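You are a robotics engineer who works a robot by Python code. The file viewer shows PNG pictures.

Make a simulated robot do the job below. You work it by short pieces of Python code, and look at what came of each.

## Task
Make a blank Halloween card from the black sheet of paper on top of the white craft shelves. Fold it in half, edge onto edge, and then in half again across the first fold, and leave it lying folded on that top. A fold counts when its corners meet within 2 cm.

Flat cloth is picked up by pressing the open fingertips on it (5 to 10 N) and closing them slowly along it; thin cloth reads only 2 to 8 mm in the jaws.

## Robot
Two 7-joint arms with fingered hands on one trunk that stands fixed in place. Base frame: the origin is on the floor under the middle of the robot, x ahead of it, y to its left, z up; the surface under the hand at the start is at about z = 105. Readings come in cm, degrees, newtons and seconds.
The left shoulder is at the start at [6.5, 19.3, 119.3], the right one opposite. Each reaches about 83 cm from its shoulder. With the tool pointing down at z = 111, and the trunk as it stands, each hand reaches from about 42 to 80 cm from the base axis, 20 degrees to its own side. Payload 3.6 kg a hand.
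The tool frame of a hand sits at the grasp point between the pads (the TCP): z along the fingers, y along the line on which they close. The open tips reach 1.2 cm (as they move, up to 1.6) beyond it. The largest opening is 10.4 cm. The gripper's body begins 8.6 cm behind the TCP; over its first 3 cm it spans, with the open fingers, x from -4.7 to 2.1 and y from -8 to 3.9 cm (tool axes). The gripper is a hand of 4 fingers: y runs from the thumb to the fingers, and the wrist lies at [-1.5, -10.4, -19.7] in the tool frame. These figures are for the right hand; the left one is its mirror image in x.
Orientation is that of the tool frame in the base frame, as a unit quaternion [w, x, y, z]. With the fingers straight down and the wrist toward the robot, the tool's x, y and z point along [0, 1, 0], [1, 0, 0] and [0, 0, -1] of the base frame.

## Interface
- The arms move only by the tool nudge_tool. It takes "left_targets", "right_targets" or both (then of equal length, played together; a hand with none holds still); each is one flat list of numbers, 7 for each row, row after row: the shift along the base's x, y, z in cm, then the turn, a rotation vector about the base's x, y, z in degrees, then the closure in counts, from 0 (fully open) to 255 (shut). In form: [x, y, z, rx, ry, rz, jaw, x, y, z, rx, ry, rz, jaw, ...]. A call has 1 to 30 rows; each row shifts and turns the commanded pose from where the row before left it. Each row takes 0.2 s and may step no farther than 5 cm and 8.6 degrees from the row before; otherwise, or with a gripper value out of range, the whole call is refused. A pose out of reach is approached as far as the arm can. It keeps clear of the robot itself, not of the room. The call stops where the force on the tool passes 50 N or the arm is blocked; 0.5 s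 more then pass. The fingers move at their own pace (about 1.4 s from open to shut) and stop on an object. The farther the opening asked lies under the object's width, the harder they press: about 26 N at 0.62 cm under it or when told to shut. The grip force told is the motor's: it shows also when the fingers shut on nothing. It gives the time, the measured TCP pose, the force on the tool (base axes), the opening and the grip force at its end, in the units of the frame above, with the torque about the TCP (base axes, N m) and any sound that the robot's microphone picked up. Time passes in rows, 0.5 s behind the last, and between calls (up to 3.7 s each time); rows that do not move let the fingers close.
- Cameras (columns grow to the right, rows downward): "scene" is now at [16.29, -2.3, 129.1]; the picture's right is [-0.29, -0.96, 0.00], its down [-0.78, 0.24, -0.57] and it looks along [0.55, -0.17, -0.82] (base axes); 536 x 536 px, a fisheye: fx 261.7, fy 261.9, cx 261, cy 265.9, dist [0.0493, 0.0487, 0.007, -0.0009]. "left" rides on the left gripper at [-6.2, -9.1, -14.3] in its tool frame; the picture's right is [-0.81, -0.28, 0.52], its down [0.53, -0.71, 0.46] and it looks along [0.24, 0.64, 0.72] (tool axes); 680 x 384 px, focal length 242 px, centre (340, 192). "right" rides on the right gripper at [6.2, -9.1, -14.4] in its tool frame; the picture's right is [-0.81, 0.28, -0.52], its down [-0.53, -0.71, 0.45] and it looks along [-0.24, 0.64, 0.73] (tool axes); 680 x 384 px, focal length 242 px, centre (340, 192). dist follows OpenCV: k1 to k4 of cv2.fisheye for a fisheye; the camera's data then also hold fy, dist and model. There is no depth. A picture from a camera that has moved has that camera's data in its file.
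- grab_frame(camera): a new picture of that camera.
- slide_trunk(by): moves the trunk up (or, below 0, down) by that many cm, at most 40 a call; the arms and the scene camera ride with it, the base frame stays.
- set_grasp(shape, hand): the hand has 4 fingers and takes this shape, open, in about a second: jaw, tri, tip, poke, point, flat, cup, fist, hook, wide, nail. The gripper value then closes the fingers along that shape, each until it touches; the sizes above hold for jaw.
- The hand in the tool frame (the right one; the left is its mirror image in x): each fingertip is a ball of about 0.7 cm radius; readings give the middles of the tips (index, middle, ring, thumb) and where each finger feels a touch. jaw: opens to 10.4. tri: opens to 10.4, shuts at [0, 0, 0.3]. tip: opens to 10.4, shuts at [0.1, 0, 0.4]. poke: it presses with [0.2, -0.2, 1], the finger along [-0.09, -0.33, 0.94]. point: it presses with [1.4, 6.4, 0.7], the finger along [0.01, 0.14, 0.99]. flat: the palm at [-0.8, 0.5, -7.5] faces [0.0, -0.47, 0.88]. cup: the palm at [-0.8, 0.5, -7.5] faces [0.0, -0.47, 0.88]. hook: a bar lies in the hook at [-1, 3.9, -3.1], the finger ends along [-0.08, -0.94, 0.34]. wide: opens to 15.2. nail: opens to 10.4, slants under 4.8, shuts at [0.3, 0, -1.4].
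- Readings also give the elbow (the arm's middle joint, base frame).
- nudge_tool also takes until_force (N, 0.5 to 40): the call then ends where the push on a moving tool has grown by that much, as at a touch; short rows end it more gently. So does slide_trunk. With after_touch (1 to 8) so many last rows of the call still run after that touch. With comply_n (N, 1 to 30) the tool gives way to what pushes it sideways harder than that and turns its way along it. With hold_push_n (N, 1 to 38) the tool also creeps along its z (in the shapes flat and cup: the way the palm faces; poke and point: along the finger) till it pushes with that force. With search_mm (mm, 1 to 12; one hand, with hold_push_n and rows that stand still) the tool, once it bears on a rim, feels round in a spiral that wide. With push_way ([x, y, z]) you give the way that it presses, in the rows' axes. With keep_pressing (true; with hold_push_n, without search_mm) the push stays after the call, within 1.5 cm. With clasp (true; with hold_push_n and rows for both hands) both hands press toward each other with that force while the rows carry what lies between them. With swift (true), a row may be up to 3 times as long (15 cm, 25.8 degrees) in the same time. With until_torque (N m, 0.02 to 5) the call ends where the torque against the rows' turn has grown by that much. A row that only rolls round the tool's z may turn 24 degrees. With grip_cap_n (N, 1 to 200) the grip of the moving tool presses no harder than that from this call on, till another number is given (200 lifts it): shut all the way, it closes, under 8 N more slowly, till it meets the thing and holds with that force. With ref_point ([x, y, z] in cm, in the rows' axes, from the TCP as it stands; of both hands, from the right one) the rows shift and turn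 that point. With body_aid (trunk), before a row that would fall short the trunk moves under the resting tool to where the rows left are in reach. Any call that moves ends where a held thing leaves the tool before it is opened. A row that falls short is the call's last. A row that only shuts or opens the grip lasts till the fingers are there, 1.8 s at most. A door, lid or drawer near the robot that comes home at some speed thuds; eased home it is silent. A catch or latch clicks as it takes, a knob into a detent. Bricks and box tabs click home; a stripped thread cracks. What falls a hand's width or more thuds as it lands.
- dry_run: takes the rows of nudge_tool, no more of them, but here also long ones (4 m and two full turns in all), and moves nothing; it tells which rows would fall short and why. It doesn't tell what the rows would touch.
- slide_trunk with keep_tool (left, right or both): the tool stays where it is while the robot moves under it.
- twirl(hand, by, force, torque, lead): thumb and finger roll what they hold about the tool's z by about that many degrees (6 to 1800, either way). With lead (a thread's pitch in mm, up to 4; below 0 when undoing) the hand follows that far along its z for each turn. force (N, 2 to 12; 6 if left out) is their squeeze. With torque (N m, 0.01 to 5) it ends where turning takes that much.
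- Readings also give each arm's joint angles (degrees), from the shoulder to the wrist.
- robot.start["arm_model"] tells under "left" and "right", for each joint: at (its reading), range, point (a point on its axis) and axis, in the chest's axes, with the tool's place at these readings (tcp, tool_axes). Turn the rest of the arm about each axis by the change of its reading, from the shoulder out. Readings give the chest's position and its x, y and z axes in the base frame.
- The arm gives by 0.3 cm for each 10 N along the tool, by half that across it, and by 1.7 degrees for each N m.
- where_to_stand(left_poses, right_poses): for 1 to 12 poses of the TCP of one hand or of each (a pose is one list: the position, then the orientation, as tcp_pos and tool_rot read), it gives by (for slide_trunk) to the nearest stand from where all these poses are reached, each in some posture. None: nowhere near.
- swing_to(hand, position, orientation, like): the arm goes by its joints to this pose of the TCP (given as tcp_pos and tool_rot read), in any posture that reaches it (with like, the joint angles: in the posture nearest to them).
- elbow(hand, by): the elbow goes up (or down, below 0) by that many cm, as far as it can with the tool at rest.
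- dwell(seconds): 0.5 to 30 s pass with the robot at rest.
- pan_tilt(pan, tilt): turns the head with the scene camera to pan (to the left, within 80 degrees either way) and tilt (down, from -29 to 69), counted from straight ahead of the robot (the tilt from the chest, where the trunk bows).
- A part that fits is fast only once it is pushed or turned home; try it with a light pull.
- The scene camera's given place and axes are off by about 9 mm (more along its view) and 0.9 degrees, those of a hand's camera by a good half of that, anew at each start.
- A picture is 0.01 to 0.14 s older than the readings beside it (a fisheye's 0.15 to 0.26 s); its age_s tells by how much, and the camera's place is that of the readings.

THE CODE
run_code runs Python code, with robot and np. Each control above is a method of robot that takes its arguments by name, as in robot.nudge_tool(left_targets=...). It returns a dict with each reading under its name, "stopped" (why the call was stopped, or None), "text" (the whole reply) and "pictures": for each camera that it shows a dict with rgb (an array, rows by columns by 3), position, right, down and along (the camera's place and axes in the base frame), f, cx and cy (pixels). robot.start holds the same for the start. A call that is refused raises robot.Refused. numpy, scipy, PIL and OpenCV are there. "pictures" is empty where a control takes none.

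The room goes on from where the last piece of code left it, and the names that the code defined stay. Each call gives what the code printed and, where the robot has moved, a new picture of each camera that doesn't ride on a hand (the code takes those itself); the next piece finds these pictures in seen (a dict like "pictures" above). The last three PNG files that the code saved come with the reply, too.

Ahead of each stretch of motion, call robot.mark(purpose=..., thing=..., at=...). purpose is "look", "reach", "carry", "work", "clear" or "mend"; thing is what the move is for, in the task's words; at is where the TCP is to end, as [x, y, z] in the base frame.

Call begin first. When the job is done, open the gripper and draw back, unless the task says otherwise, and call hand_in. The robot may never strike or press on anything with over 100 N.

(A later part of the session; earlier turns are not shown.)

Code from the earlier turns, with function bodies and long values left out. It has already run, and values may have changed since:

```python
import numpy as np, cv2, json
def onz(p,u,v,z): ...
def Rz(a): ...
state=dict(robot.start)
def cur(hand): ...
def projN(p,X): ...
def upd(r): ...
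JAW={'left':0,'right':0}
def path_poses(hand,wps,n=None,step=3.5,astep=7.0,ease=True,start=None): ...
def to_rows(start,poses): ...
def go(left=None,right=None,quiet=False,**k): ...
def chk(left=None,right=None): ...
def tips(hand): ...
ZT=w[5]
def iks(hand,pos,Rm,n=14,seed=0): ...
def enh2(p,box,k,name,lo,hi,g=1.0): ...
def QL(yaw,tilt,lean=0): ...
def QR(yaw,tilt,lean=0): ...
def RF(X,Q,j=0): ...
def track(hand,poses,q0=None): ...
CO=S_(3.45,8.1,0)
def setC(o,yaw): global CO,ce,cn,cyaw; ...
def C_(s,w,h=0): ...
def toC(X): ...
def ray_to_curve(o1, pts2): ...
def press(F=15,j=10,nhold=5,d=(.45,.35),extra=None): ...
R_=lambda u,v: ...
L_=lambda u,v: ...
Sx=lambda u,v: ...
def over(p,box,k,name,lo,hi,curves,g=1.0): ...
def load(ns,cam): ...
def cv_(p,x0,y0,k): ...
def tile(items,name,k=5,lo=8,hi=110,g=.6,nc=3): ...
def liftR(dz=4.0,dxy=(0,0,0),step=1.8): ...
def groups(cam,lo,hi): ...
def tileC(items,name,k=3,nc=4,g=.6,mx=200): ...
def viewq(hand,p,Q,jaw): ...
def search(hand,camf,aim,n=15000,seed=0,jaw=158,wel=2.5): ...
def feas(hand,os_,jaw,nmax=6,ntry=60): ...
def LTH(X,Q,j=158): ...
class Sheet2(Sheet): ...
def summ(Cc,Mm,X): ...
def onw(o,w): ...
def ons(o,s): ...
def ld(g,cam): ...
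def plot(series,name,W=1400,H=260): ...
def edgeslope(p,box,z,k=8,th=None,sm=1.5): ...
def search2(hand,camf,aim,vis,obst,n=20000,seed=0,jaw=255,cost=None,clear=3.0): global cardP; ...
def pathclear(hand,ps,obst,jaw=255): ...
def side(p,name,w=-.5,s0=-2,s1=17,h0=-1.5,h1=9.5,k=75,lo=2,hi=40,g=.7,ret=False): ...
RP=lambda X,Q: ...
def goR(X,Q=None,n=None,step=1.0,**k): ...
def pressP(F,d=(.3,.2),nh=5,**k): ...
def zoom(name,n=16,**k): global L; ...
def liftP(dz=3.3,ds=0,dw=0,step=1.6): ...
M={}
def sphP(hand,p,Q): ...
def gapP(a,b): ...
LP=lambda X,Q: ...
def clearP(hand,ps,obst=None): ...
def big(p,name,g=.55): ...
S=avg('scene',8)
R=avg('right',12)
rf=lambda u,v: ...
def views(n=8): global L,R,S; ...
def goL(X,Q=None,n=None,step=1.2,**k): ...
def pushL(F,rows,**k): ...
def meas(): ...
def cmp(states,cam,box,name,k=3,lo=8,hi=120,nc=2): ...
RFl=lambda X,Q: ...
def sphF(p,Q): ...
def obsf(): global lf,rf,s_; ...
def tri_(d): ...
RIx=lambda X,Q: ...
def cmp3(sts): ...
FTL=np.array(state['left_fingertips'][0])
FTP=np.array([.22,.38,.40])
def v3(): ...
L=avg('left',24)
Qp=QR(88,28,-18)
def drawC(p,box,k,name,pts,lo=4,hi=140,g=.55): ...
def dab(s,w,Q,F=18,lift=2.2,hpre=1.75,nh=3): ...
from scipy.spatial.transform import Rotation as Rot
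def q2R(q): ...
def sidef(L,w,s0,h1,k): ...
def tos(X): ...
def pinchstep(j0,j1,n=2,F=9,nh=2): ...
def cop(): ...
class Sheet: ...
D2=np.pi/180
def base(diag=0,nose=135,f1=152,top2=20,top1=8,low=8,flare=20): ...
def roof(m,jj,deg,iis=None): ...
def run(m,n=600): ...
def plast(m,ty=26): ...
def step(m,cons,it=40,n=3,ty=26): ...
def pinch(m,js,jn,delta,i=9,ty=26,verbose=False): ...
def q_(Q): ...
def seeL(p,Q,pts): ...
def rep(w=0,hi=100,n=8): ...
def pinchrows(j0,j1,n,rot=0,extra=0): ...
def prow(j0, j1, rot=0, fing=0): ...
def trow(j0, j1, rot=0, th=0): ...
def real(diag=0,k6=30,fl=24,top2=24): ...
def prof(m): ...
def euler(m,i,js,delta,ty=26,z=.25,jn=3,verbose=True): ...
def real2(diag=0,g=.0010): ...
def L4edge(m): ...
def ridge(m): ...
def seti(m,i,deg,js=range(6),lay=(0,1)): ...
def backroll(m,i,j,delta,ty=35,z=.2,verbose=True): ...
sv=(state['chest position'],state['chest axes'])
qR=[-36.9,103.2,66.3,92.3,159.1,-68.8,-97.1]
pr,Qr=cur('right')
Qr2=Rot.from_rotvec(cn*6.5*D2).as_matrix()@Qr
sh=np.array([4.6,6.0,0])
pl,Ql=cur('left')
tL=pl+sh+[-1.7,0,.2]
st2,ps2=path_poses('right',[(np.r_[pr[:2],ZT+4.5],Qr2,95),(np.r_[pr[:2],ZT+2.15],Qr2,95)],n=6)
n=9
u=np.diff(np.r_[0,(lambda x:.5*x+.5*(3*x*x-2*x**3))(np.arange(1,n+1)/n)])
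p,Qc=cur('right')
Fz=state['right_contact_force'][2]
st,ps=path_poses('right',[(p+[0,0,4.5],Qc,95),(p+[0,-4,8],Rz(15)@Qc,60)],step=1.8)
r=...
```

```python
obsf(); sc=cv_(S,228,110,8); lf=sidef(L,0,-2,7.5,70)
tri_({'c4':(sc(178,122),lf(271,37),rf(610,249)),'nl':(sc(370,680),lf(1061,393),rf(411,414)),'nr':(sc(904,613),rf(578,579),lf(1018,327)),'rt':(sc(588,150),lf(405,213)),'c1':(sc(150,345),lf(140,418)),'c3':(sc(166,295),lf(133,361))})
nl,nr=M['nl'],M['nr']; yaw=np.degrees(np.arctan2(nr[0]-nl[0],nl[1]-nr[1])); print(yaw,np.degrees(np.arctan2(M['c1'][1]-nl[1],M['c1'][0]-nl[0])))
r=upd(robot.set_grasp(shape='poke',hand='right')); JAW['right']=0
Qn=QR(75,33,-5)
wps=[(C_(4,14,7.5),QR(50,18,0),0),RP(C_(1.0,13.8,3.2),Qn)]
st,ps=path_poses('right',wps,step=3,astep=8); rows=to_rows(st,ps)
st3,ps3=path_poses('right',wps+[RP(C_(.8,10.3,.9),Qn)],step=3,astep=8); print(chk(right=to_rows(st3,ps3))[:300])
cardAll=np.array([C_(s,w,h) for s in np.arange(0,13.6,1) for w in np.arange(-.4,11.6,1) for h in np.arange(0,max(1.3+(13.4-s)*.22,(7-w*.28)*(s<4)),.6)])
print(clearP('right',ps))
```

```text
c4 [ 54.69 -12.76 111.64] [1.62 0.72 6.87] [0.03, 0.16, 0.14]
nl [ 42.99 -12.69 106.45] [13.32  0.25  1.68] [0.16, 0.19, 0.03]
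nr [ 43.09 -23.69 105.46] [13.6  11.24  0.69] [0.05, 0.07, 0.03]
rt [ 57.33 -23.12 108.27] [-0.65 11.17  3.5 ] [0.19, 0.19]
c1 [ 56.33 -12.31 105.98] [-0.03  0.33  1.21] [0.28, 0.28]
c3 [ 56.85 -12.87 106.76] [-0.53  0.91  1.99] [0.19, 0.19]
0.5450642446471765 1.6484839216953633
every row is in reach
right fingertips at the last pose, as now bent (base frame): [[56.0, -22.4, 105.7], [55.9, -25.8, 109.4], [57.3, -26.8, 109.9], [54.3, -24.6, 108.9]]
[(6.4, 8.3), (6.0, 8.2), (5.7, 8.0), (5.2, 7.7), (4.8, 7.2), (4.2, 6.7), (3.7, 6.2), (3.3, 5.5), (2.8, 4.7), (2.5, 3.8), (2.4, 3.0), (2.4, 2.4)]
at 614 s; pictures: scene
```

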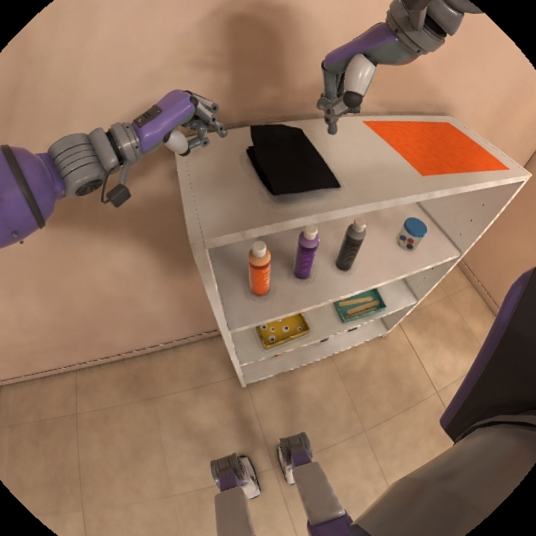

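```python
robot.mark(purpose='reach',thing='lower half of the folded black card',at=list(wps[-1][0]))
r=go(right=rows,quiet=True); print(r['stopped'],toC(tips('right')[0]),state['right_joint angles'])
views(8); enh2(S,(228,110,370,200),8,'s.png',8,120,.6); enh2(R,(200,60,440,300),5,'r.png',2,110,.55); print(toC(R['position']))
```

```text
None [ 0.81 14.3   2.89] [-55.7, 115.8, 77.8, 71.8, 165.1, -66.4, -90.5]
[11.66 27.38 10.19]
at 617 s; pictures: scene, l.png, s.png, r.png
```

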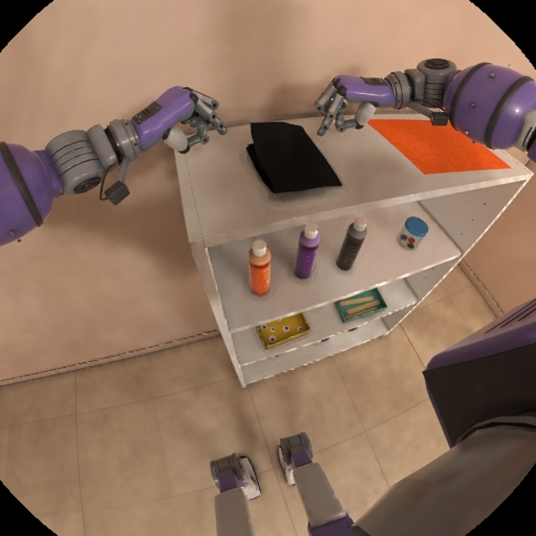

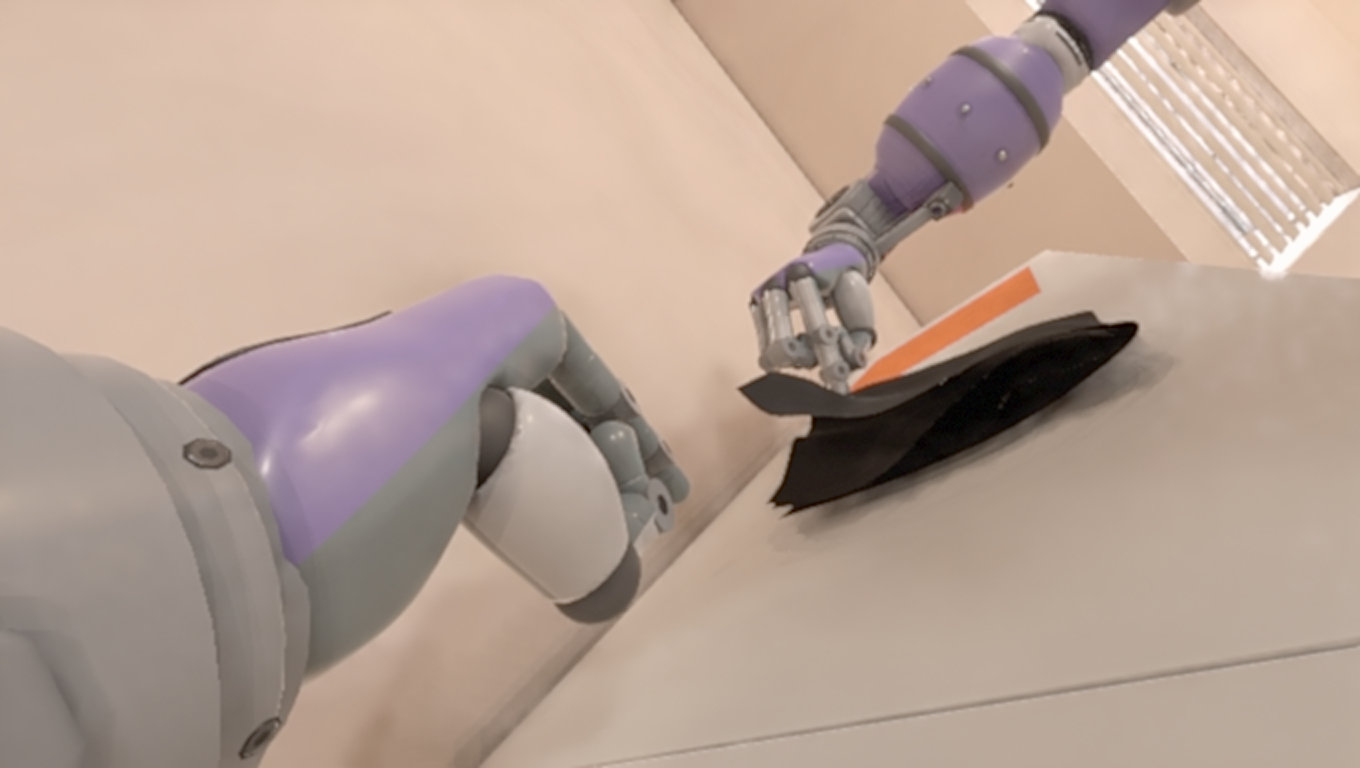

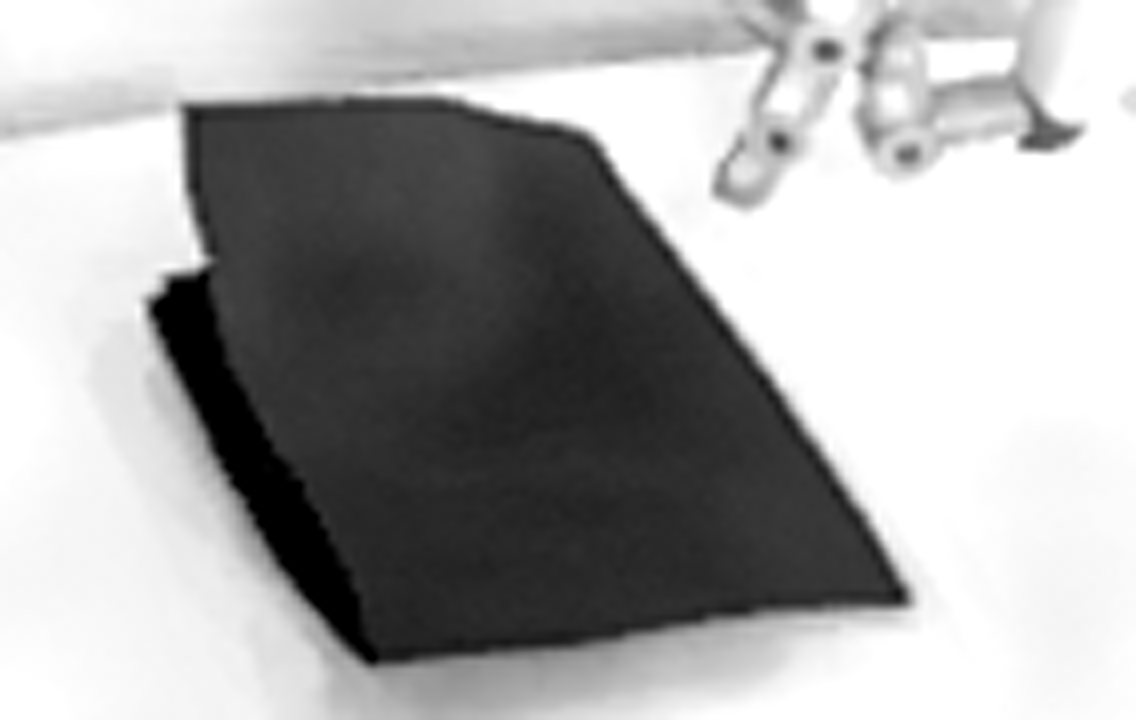

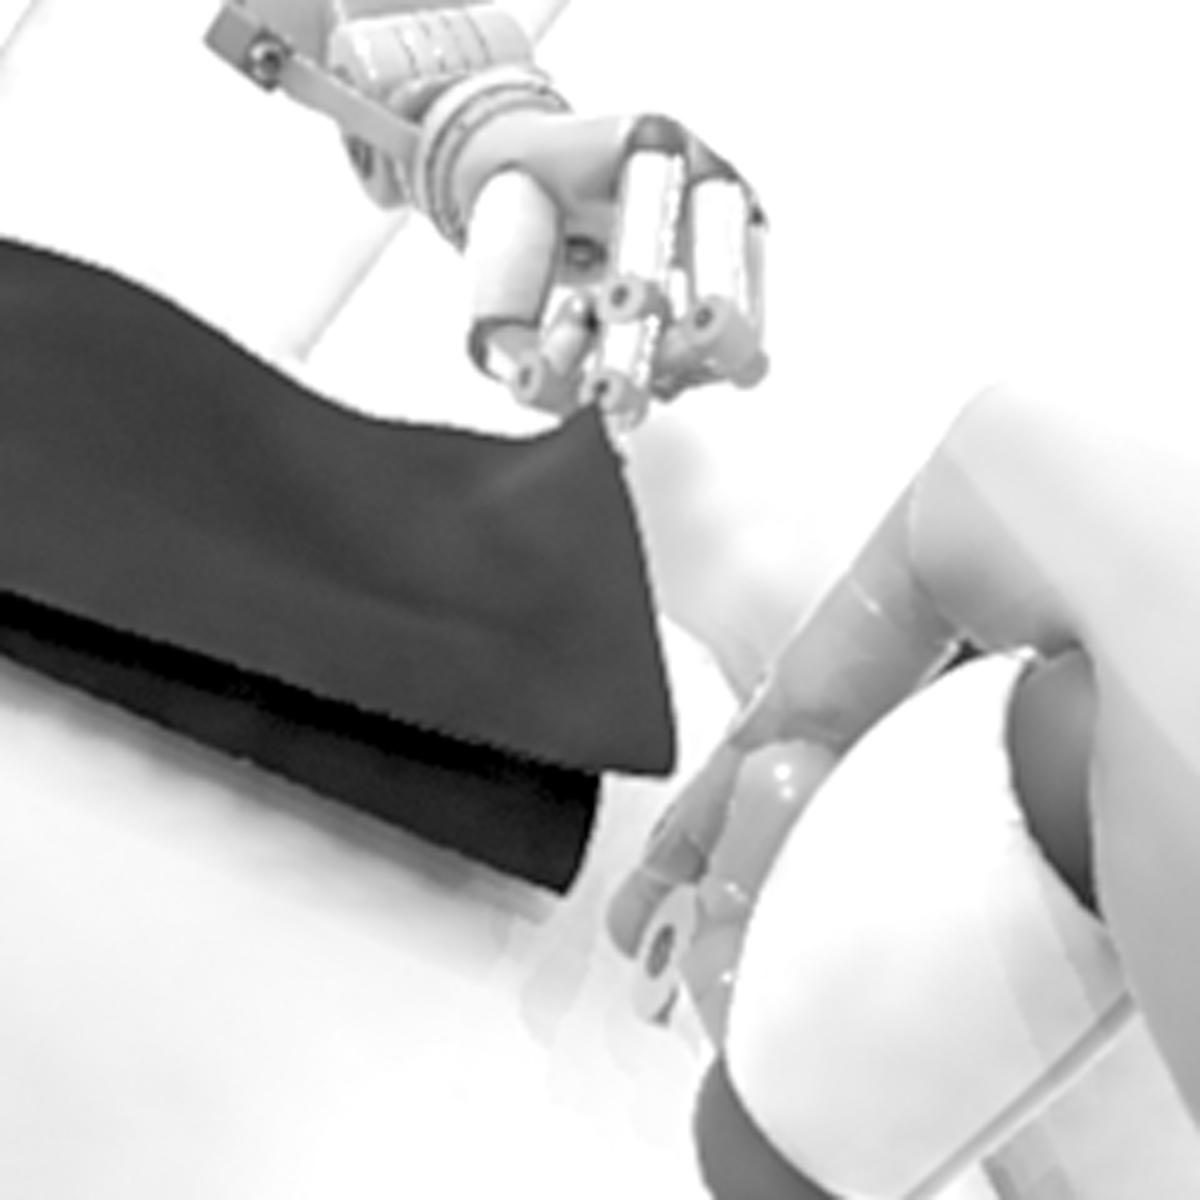

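```python
sc=cv_(S,228,110,8); rc=cv_(R,200,60,5); obsf()
tri_({'rt':(sc(594,134),rc(674,776),lf(809,417)),'c4':(sc(183,104),rc(599,401),lf(737,389))})
print([toC(onz(*rc(565,897),ZT+h)).tolist() for h in (.3,.6,.9,1.2)])
print([toC(onz(*rc(245,760),ZT+h)).tolist() for h in (.1,.4,.7)])
print('tip in right cam',projN(R,tips('right')[:1])[0],(np.array([640,915])/5+[200,60]))
side(R,'r.png',w=11.2,s0=-2,s1=16,h0=-1.5,h1=7,k=70,hi=100,g=.55)
```

```text
rt [ 57.05 -22.77 108.36] [-0.39 10.81  3.59] [0.29, 0.21, 0.25]
c4 [ 54.82 -12.84 111.57] [1.5  0.81 6.8 ] [0.07, 0.15, 0.22]
[[-0.39, 10.51, 0.3], [-0.03, 11.03, 0.6], [0.34, 11.54, 0.9], [0.7, 12.05, 1.2]]
[[6.02, 10.66, 0.1], [6.18, 11.16, 0.4], [6.35, 11.66, 0.7]]
tip in right cam [331.14 243.09] [328. 243.]
at 617 s; pictures: r.png
```

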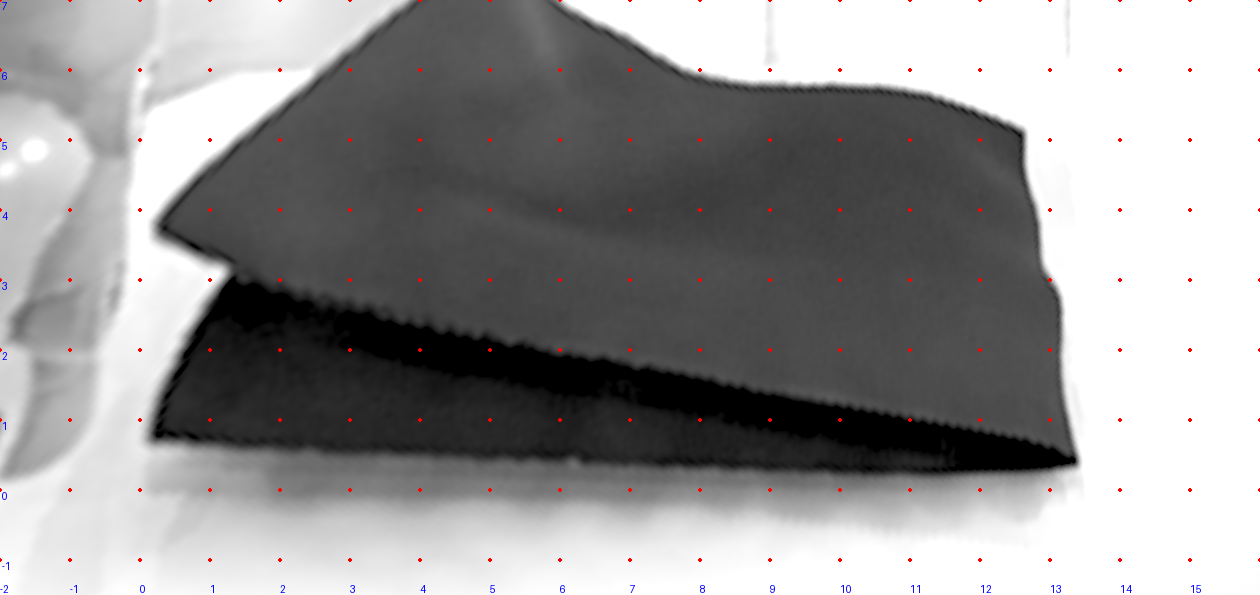

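```python
fa=np.array([-.09,-.33,.94]); out=[]
topH=np.array([C_(s,w,h) for s in np.arange(-.3,13,.6) for w,h in ((10.85,3.6-max(0,min(s,2.5))*.4-max(0,s-2.5)*.19),(9,4.3-max(0,min(s,2.5))*.5-max(0,s-2.5)*.15))])
X=C_(.9,10.4,.9)
for yr in (0,15,30,45,60,75):
  for tr in (10,19,26,33,37):
    for lr in (0,10,20,30,38):
        Q=QR(yr,tr,lr); f=-(Q@fa); lean=np.degrees(np.arctan2(-f@cn,f[2]))
        if lean<22: continue
        pr=RP(X,Q); C,Rr=sphP('right',*pr[:2]); hh=np.sort(C[:,2]-Rr-ZT)
        if hh[1]<.5: continue
        q,e=track('right',[RP(C_(1,14,4),QR((yr+75)/2,(tr+33)/2,lr/2))[:2],pr[:2],pr[:2]])[-1]
        if e<.15: out.append((round(lean),round(np.degrees(np.arctan2(f@ce,f[2]))),(yr,tr,lr),q.astype(int).tolist(),hh[1:4].round(1).tolist(),clearP('right',[pr],topH)[0][0],gapP(LP(C_(7.2,8.3,1),QL(-51,30,4)),pr)))
for o in sorted(out,reverse=True)[:25]: print(o)
```

```text
(35, 3, (30, 33, 38), [-55, 102, 70, 104, 164, -17, -39], [0.9, 1.6, 1.6], 0.1, 3.2)
(35, -8, (15, 33, 38), [-26, 103, 37, 117, 164, 9, -32], [0.9, 1.6, 1.6], -0.0, 2.1)
(35, -13, (15, 37, 38), [-41, 99, 52, 119, 164, 13, -36], [0.7, 1.4, 1.6], -0.2, 1.9)
(33, 10, (0, 10, 38), [-40, 104, 63, 112, 84, -27, 58], [1.3, 1.7, 1.8], 0.1, 2.6)
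(33, 1, (15, 26, 38), [-50, 100, 68, 113, 87, -12, 43], [1.1, 1.7, 1.8], 0.0, 2.5)
(33, -1, (0, 19, 38), [-4, 123, 9, 119, 164, 14, -9], [1.2, 1.7, 1.9], 0.0, 2.0)
(33, -9, (0, 26, 38), [-6, 120, 10, 124, 164, 26, -12], [1.1, 1.7, 1.8], -0.1, 1.5)
(32, 10, (30, 26, 38), [-44, 106, 60, 99, 160, -24, -32], [1.1, 1.7, 1.8], 0.1, 3.6)
(32, 9, (15, 19, 38), [-16, 112, 27, 108, 158, -10, -17], [1.2, 1.7, 1.9], 0.0, 2.9)
(32, -17, (0, 33, 38), [-11, 116, 15, 128, 164, 37, -17], [0.9, 1.6, 1.6], -0.2, 1.1)
(32, -22, (0, 37, 38), [-18, 111, 23, 129, 164, 42, -23], [0.7, 1.4, 1.6], -0.2, 0.9)
(30, 19, (15, 10, 38), [-27, 112, 44, 100, 142, -26, -2], [1.3, 1.7, 1.8], 0.1, 3.5)
(30, 17, (30, 19, 38), [-42, 110, 58, 94, 156, -33, -27], [1.2, 1.7, 1.9], 0.1, 3.9)
(30, -5, (30, 37, 30), [-55, 100, 70, 109, 164, -9, -47], [1.3, 1.7, 1.7], -0.1, 2.8)
(29, 19, (45, 26, 38), [-57, 113, 74, 83, 164, -47, -42], [1.1, 1.7, 1.8], 0.1, 4.6)
(28, -1, (30, 33, 30), [-42, 103, 57, 107, 160, -13, -41], [1.5, 1.8, 1.9], -0.1, 2.9)
(28, -13, (15, 37, 30), [-25, 103, 35, 121, 164, 17, -40], [1.3, 1.7, 1.7], -0.3, 1.7)
(27, 7, (45, 33, 30), [-61, 108, 78, 92, 164, -36, -50], [1.5, 1.8, 1.9], -0.1, 4.1)
(27, -9, (15, 33, 30), [-15, 107, 25, 119, 164, 13, -35], [1.5, 1.8, 1.9], -0.3, 1.8)
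(26, -1, (15, 26, 30), [-60, 100, 81, 115, 71, -19, 52], [1.7, 1.8, 2.2], -0.2, 2.2)
(25, 25, (60, 26, 38), [-63, 123, 82, 64, 164, -69, -49], [1.1, 1.7, 1.8], 0.1, 4.8)
(25, 25, (30, 10, 38), [-41, 116, 58, 86, 155, -44, -23], [1.3, 1.7, 1.8], 0.1, 4.3)
(25, 24, (45, 19, 38), [-50, 118, 66, 77, 164, -54, -40], [1.2, 1.7, 1.9], 0.1, 4.8)
(25, 9, (0, 10, 30), [-42, 106, 67, 114, 76, -35, 62], [1.8, 2.0, 2.4], -0.2, 2.2)
(25, 6, (30, 26, 30), [-37, 106, 53, 102, 150, -21, -28], [1.7, 1.8, 2.2], -0.2, 3.2)
at 617 s; pictures: none, as the robot has not moved
```

```python
print(state['right_fingertips'][0],FTP,toC(cur('right')[0]),toC(wps[-1][0]),Rot.from_matrix(cur('right')[1]@Qn.T).as_rotvec()/D2)
Qn=QR(30,24,35)
wps=[RP(C_(1.0,13.6,4.2),QR(52,28,15)),RP(C_(.9,12.4,3.4),Qn)]
st,ps=path_poses('right',wps,step=2,astep=8); rows=to_rows(st,ps)
print(clearP('right',ps,topH)); print(chk(right=rows)[:100])
robot.mark(purpose='reach',thing='lower half of the folded black card',at=list(RP(C_(.9,10.5,.9),Qn)[0]))
r=go(right=rows,quiet=True); print(r['stopped'],toC(tips('right')[0]),state['right_joint angles'],state['right_fingertips'][0])
views(8); enh2(S,(228,110,370,200),8,'s.png',8,120,.6); enh2(R,(200,60,440,300),5,'r.png',2,110,.55); print(toC(R['position']))
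```

```text
[0.14, -0.11, 0.34] [0.22 0.38 0.4 ] [ 0.73 14.42  3.25] [ 0.96 14.37  3.35] [0.36 0.02 0.01]
[(2.2, 2.6), (2.2, 2.9), (2.2, 3.1), (2.2, 3.3), (2.1, 3.4), (2.0, 3.4), (1.7, 3.2), (1.4, 3.1), (1.0, 2.8), (0.7, 2.6)]
every row is in reach
right fingertips at the last pose, as now bent (base frame): [[55.3, -24.6, 10
None [ 1.22 12.72  3.31] [-39.6, 105.6, 60.3, 96.2, 151.4, -31.6, -24.3] [0.14, -0.11, 0.34]
[13.32 20.21 15.09]
at 619 s; pictures: scene, l.png, s.png, r.png
```

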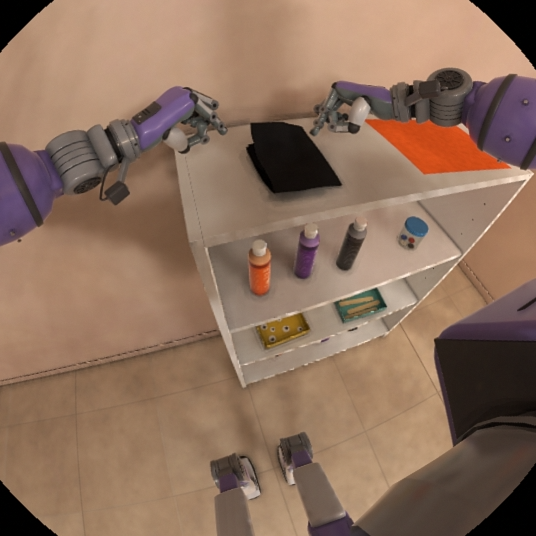

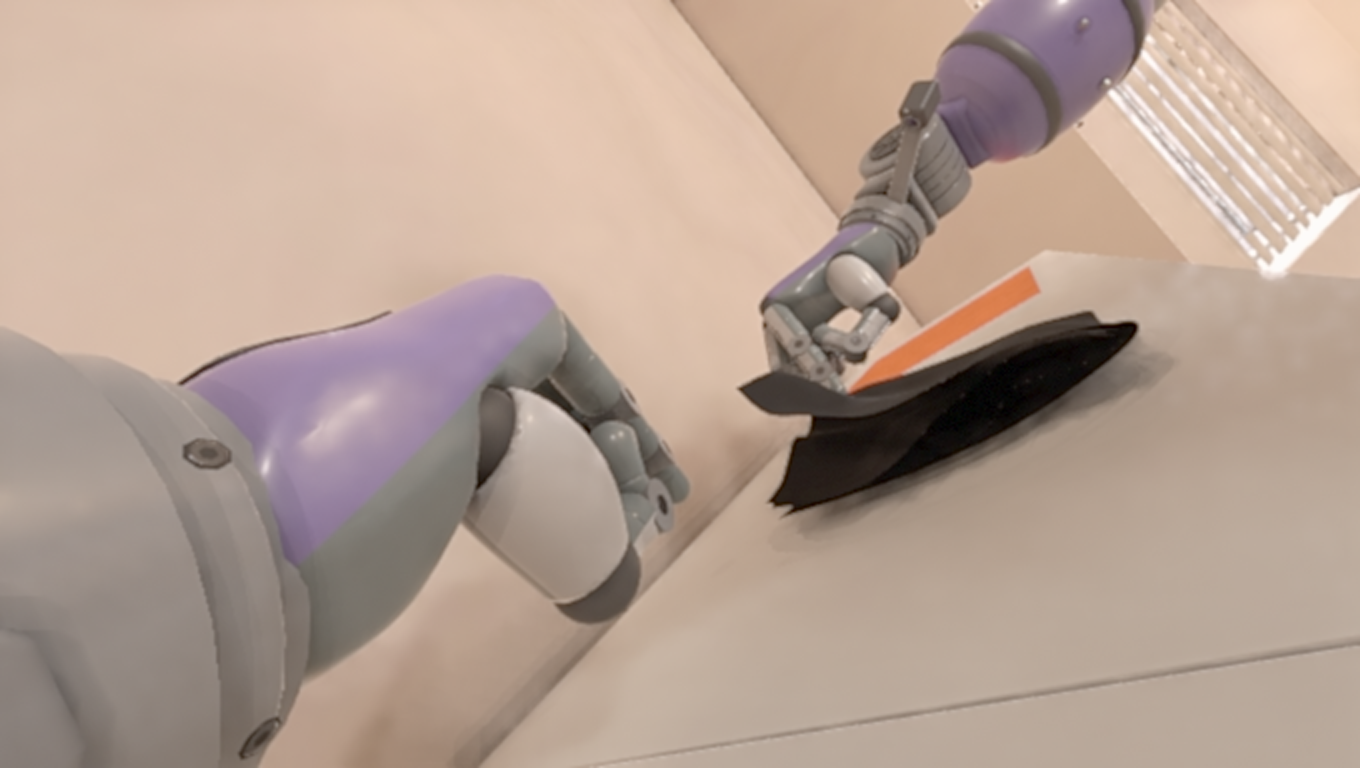

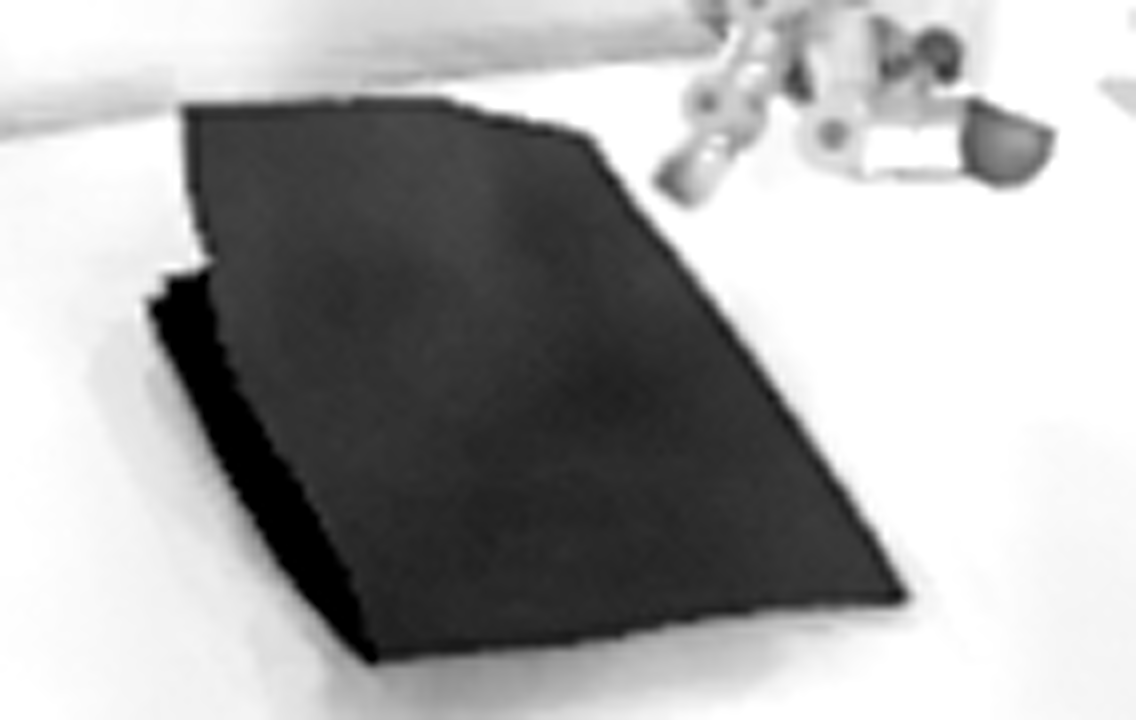

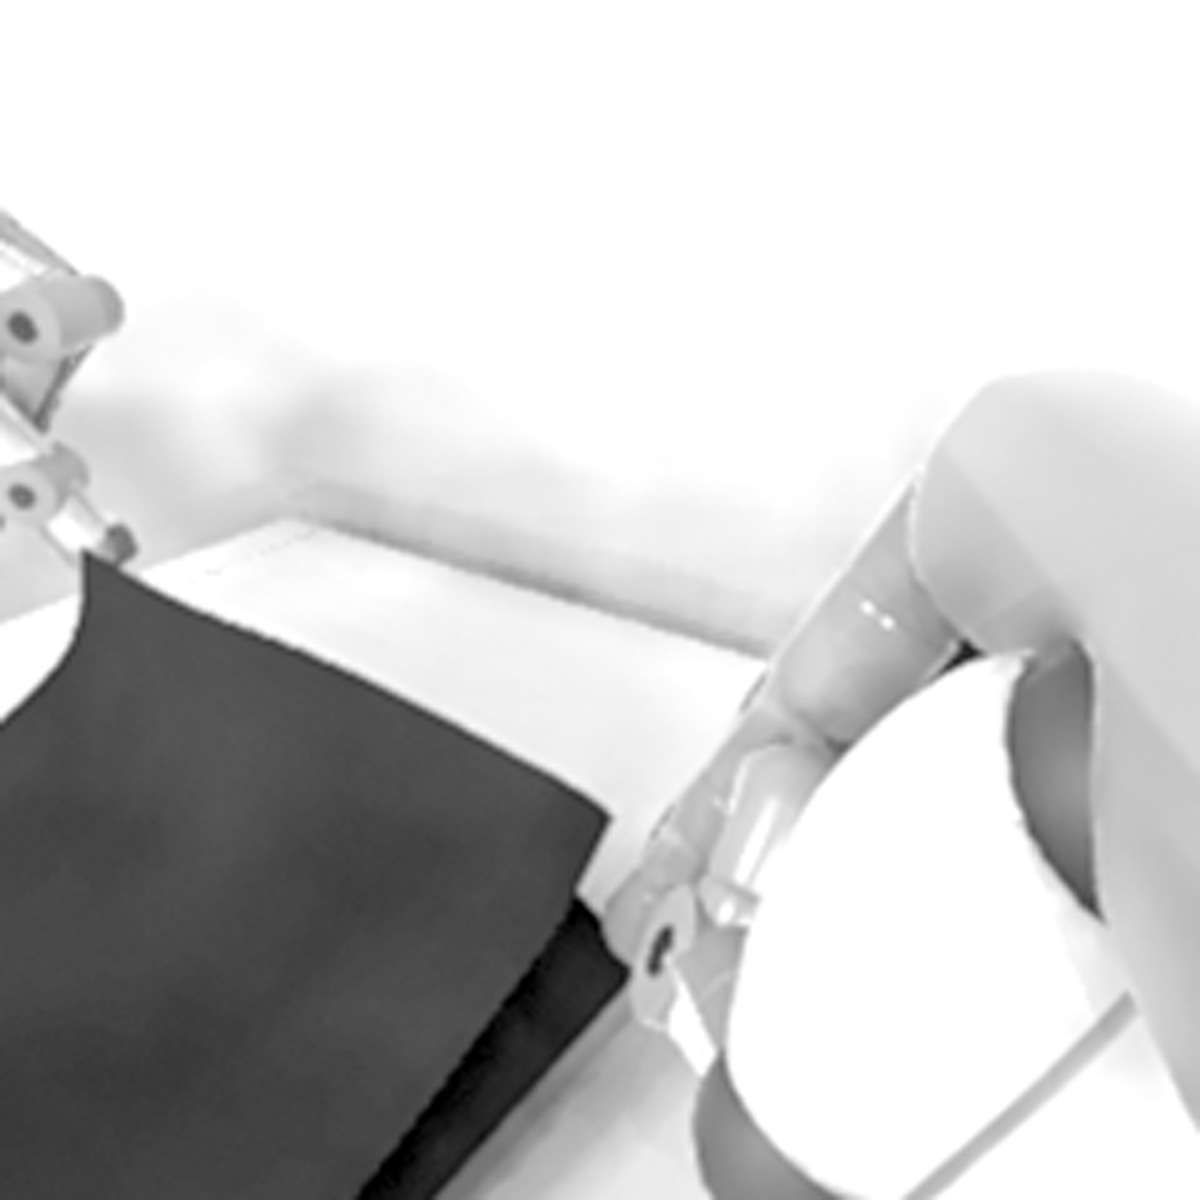

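```python
rc2=cv_(R,200,60,5)
tri_({'rl':(rc(565,897),rc2(631,973)),'rt':(rc(674,776),rc2(611,818))})
rl=toC(M['rl']); FTP=np.array([.16,-.05,.35])
tg=(rl[0]+.95,rl[1]-.6)
print(tg)
wps=[RP(C_(tg[0],tg[1]+1.15,2.8),Qn),RP(C_(tg[0],tg[1]+.1,1.5),Qn)]
st,ps=path_poses('right',wps,n=5)
r=go(right=to_rows(st,ps),quiet=True); print(r['stopped'],toC(tips('right')[0]))
pressP(10,d=(.3,.25),nh=3)
views(8); enh2(S,(228,110,370,200),8,'s.png',8,120,.6); enh2(R,(140,120,420,384),4,'r.png',2,110,.55); side(L,'l.png',w=0,s0=-2,s1=16,h0=-1.5,h1=7.5,k=70,hi=100,g=.55)
```

```text
rl [ 56.5  -23.22 105.47] [ 0.18 11.24  0.7 ] [0.05, 0.05]
rt [ 56.84 -22.63 108.27] [-0.19 10.67  3.5 ] [0.06, 0.06]
(np.float64(1.13), np.float64(10.64))
None [ 1.42 10.56  1.54]
622.0 None [-1.68, -0.26, 12.07] [-1.0, -0.2, 0.3] [ 1.42 10.61  0.96]
at 622 s; pictures: scene, s.png, r.png, l.png
```

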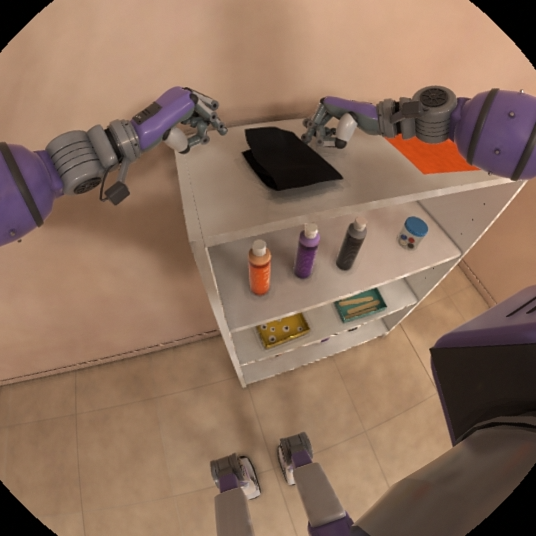

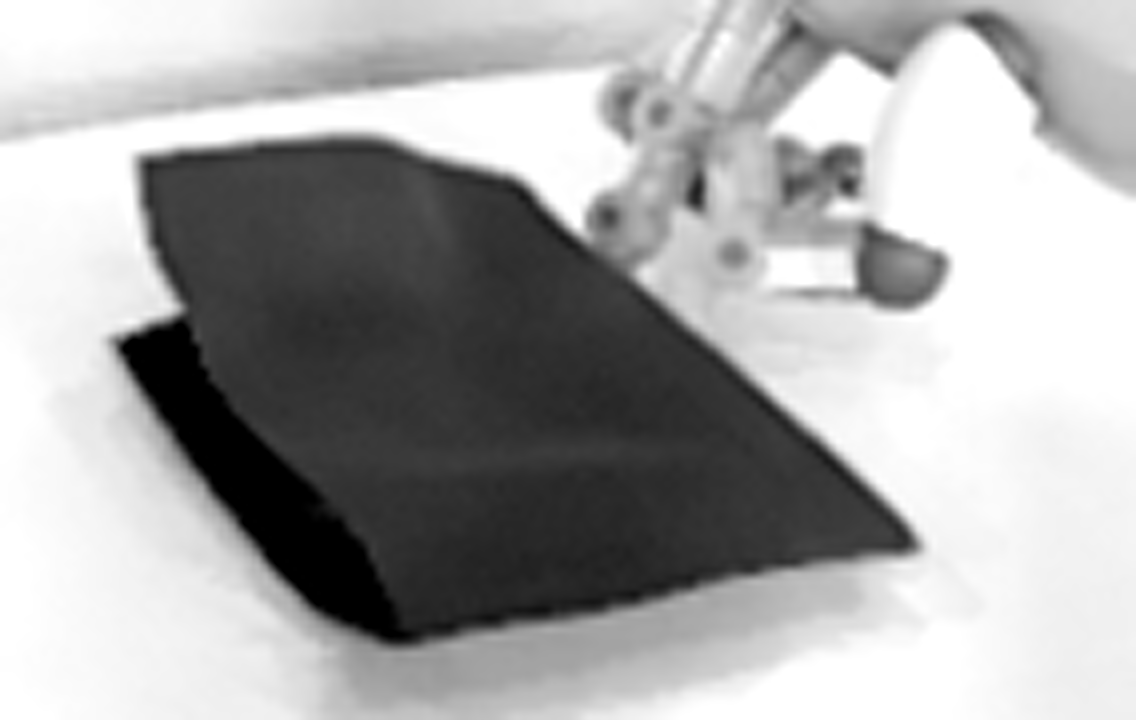

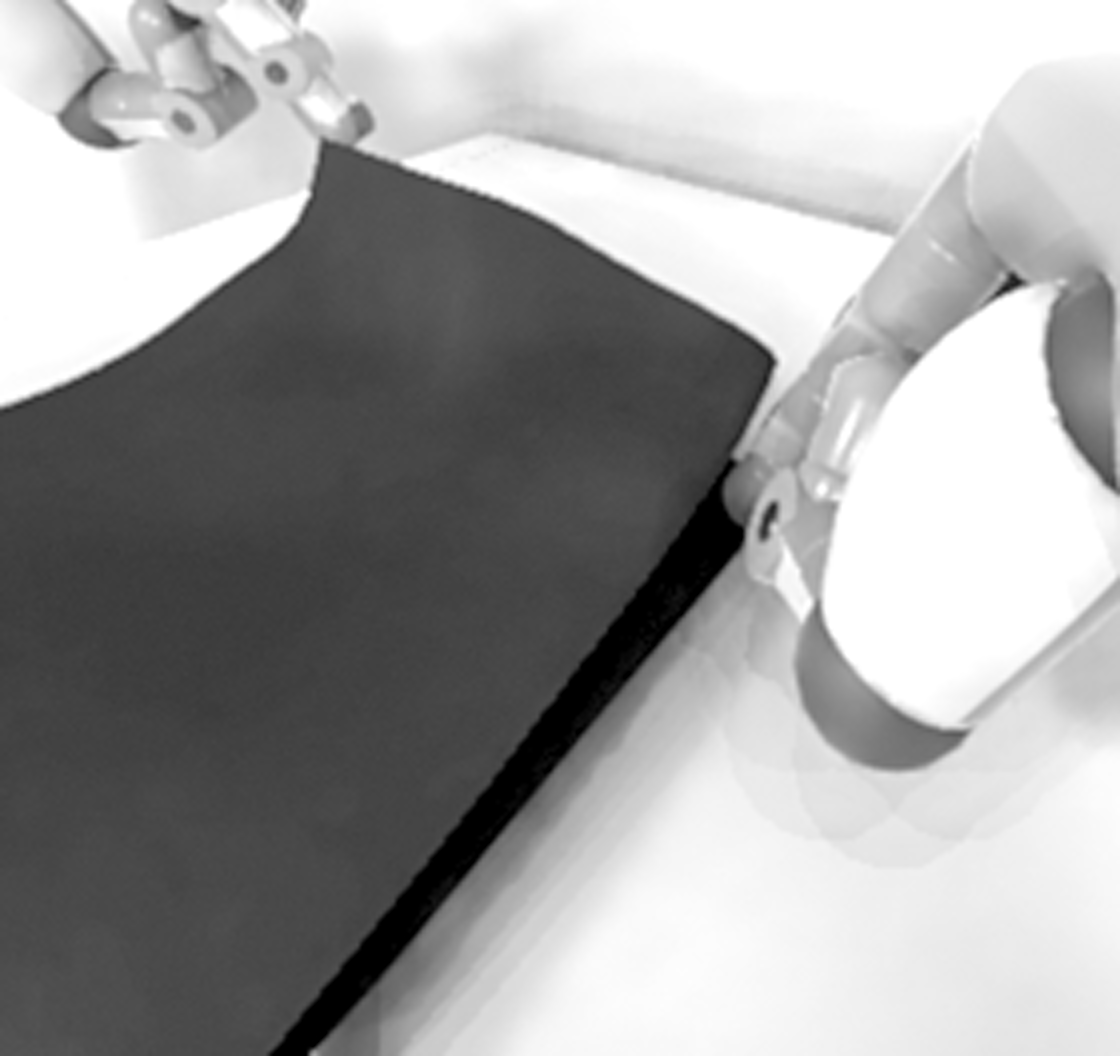

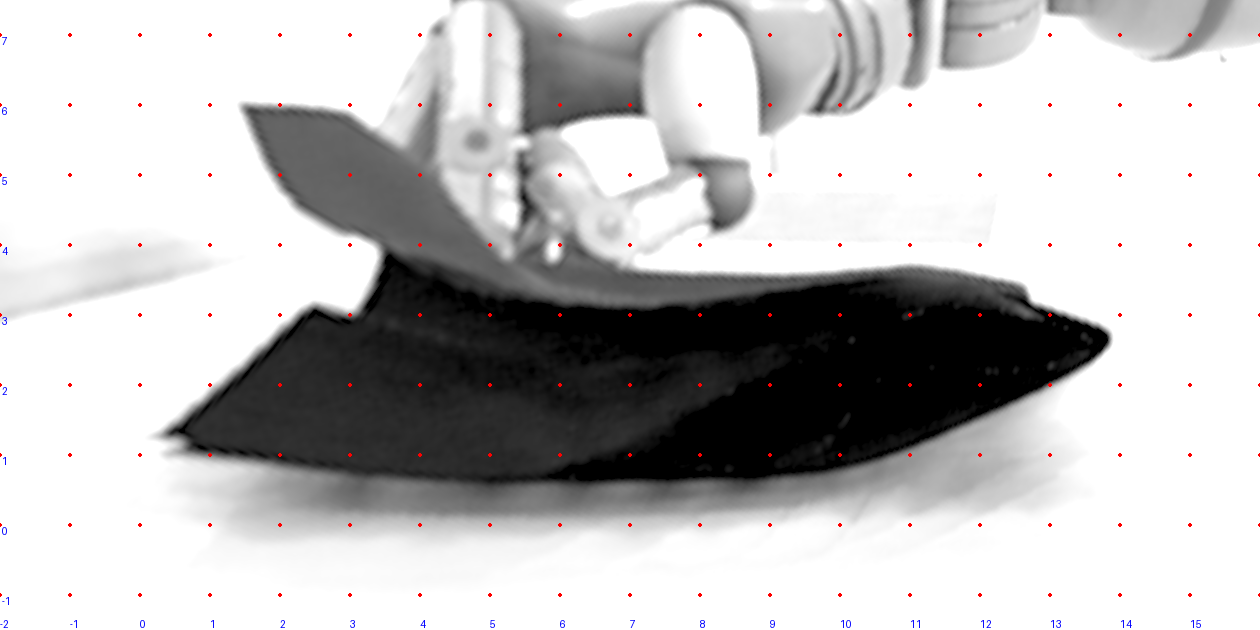

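```python
sc=cv_(S,228,110,8); lf=sidef(L,0,-2,7.5,70); rc=cv_(R,140,120,4)
tri_({'nl':(sc(400,641),lf(1111,340)),'nr':(sc(923,548),lf(1027,293)),'rt':(sc(524,181),rc(777,362),lf(386,254)),'c4':(sc(136,158),rc(323,141),lf(240,103))})
print(state['left_fingertips'][0],FTL)
cardAll=np.array([C_(s,w,h) for s in np.arange(0,13.6,1) for w in np.arange(-.4,11.6,1) for h in np.arange(0,max(3.6-w*.08,(6.2-max(0,w-4)*.5)*(s<3.5)),.6)])
Ql=QL(-51,30,4); pl,Qc=cur('left')
wps=[(pl+[-1,0,4.5],Qc,0),LP(C_(4,3.5,9.5),QL(-51,38,4)),LP(C_(7.2,8.4,5.0),Ql)]
st,ps=path_poses('left',wps,step=3,astep=7); rows=to_rows(st,ps)
print(clearP('left',ps)); print([gapP(x,cur('right')) for x in ps],[gapP(LP(C_(s,8.4,1),Ql),cur('right')) for s in (7.2,10.3)])
print(chk(left=rows)[:200])
```

```text
nl [ 42.32 -12.89 107.26] [13.99  0.42  2.49] [0.09, 0.09]
nr [ 43.07 -23.74 106.39] [13.62 11.29  1.62] [0.14, 0.14]
rt [ 57.23 -21.6  107.4 ] [-0.61  9.65  2.63] [0.18, 0.1, 0.13]
c4 [ 54.74 -11.84 110.68] [ 1.54 -0.19  5.91] [0.14, 0.05, 0.12]
[-0.2, 0.08, 0.29] [-0.18  0.09  0.25]
[(2.2, 6.2), (3.4, 8.2), (3.8, 8.9), (3.3, 9.0), (2.9, 8.9), (2.9, 8.9), (2.8, 8.8), (2.9, 8.2), (2.8, 6.9), (2.7, 5.5), (1.8, 4.2)]
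[13.3, 14.2, 14.3, 13.5, 12.1, 10.4, 9.0, 7.6, 5.9, 4.3, 3.3] [3.3, 5.2]
every row is in reach
left fingertips at the last pose, as now bent (base frame): [[49.4, -20.6, 109.7], [48.7, -17.5, 113.7], [49.5, -15.9, 114.1], [47.7, -18.7, 113.3]]
at 622 s; pictures: scene
```

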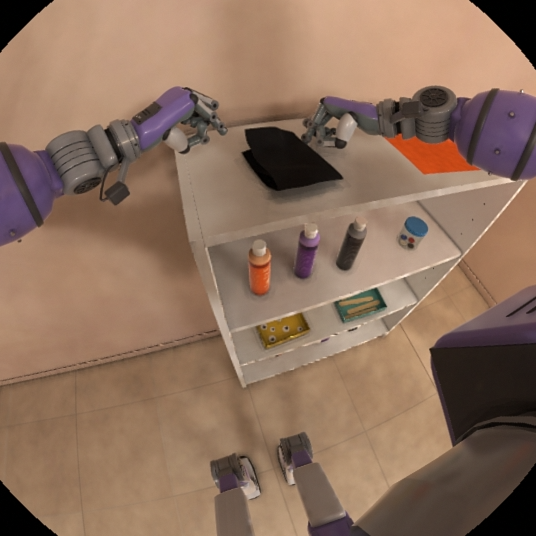

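```python
robot.mark(purpose='reach',thing='top half of the folded black card',at=list(LP(C_(7.35,8.2,1.0),Ql)[0]))
wps=[(pl+[-1,0,4.5],Qc,0),LP(C_(4,3.5,9.5),QL(-51,38,4)),LP(C_(7.3,8.2,5.0),Ql),LP(C_(7.35,8.2,1.65),Ql)]
st,ps=path_poses('left',wps,step=2.6,astep=7)
r=go(left=to_rows(st,ps),quiet=True); print(r['stopped'],state['right_contact_force'])
pushL(5,[(0,0,-.35),(0,0,-.25),(0,0,0),(0,0,0)])
def v4():
    views(8); enh2(S,(228,110,370,210),8,'s.png',8,120,.6); enh2(R,(40,120,400,384),3.2,'r.png',2,110,.55); enh2(L,(240,110,680,384),2.8,'l.png',2,110,.55)
v4()
```

```text
None [-5.2, -0.2, 10.5]
627.5 None FL [-0.7, 0.7, 6.7] FR [-2.4, -1.4, 9.7] L [7.31 8.13 1.01] R [ 1.47 10.58  0.79]
at 628 s; pictures: scene, s.png, r.png, l.png
```

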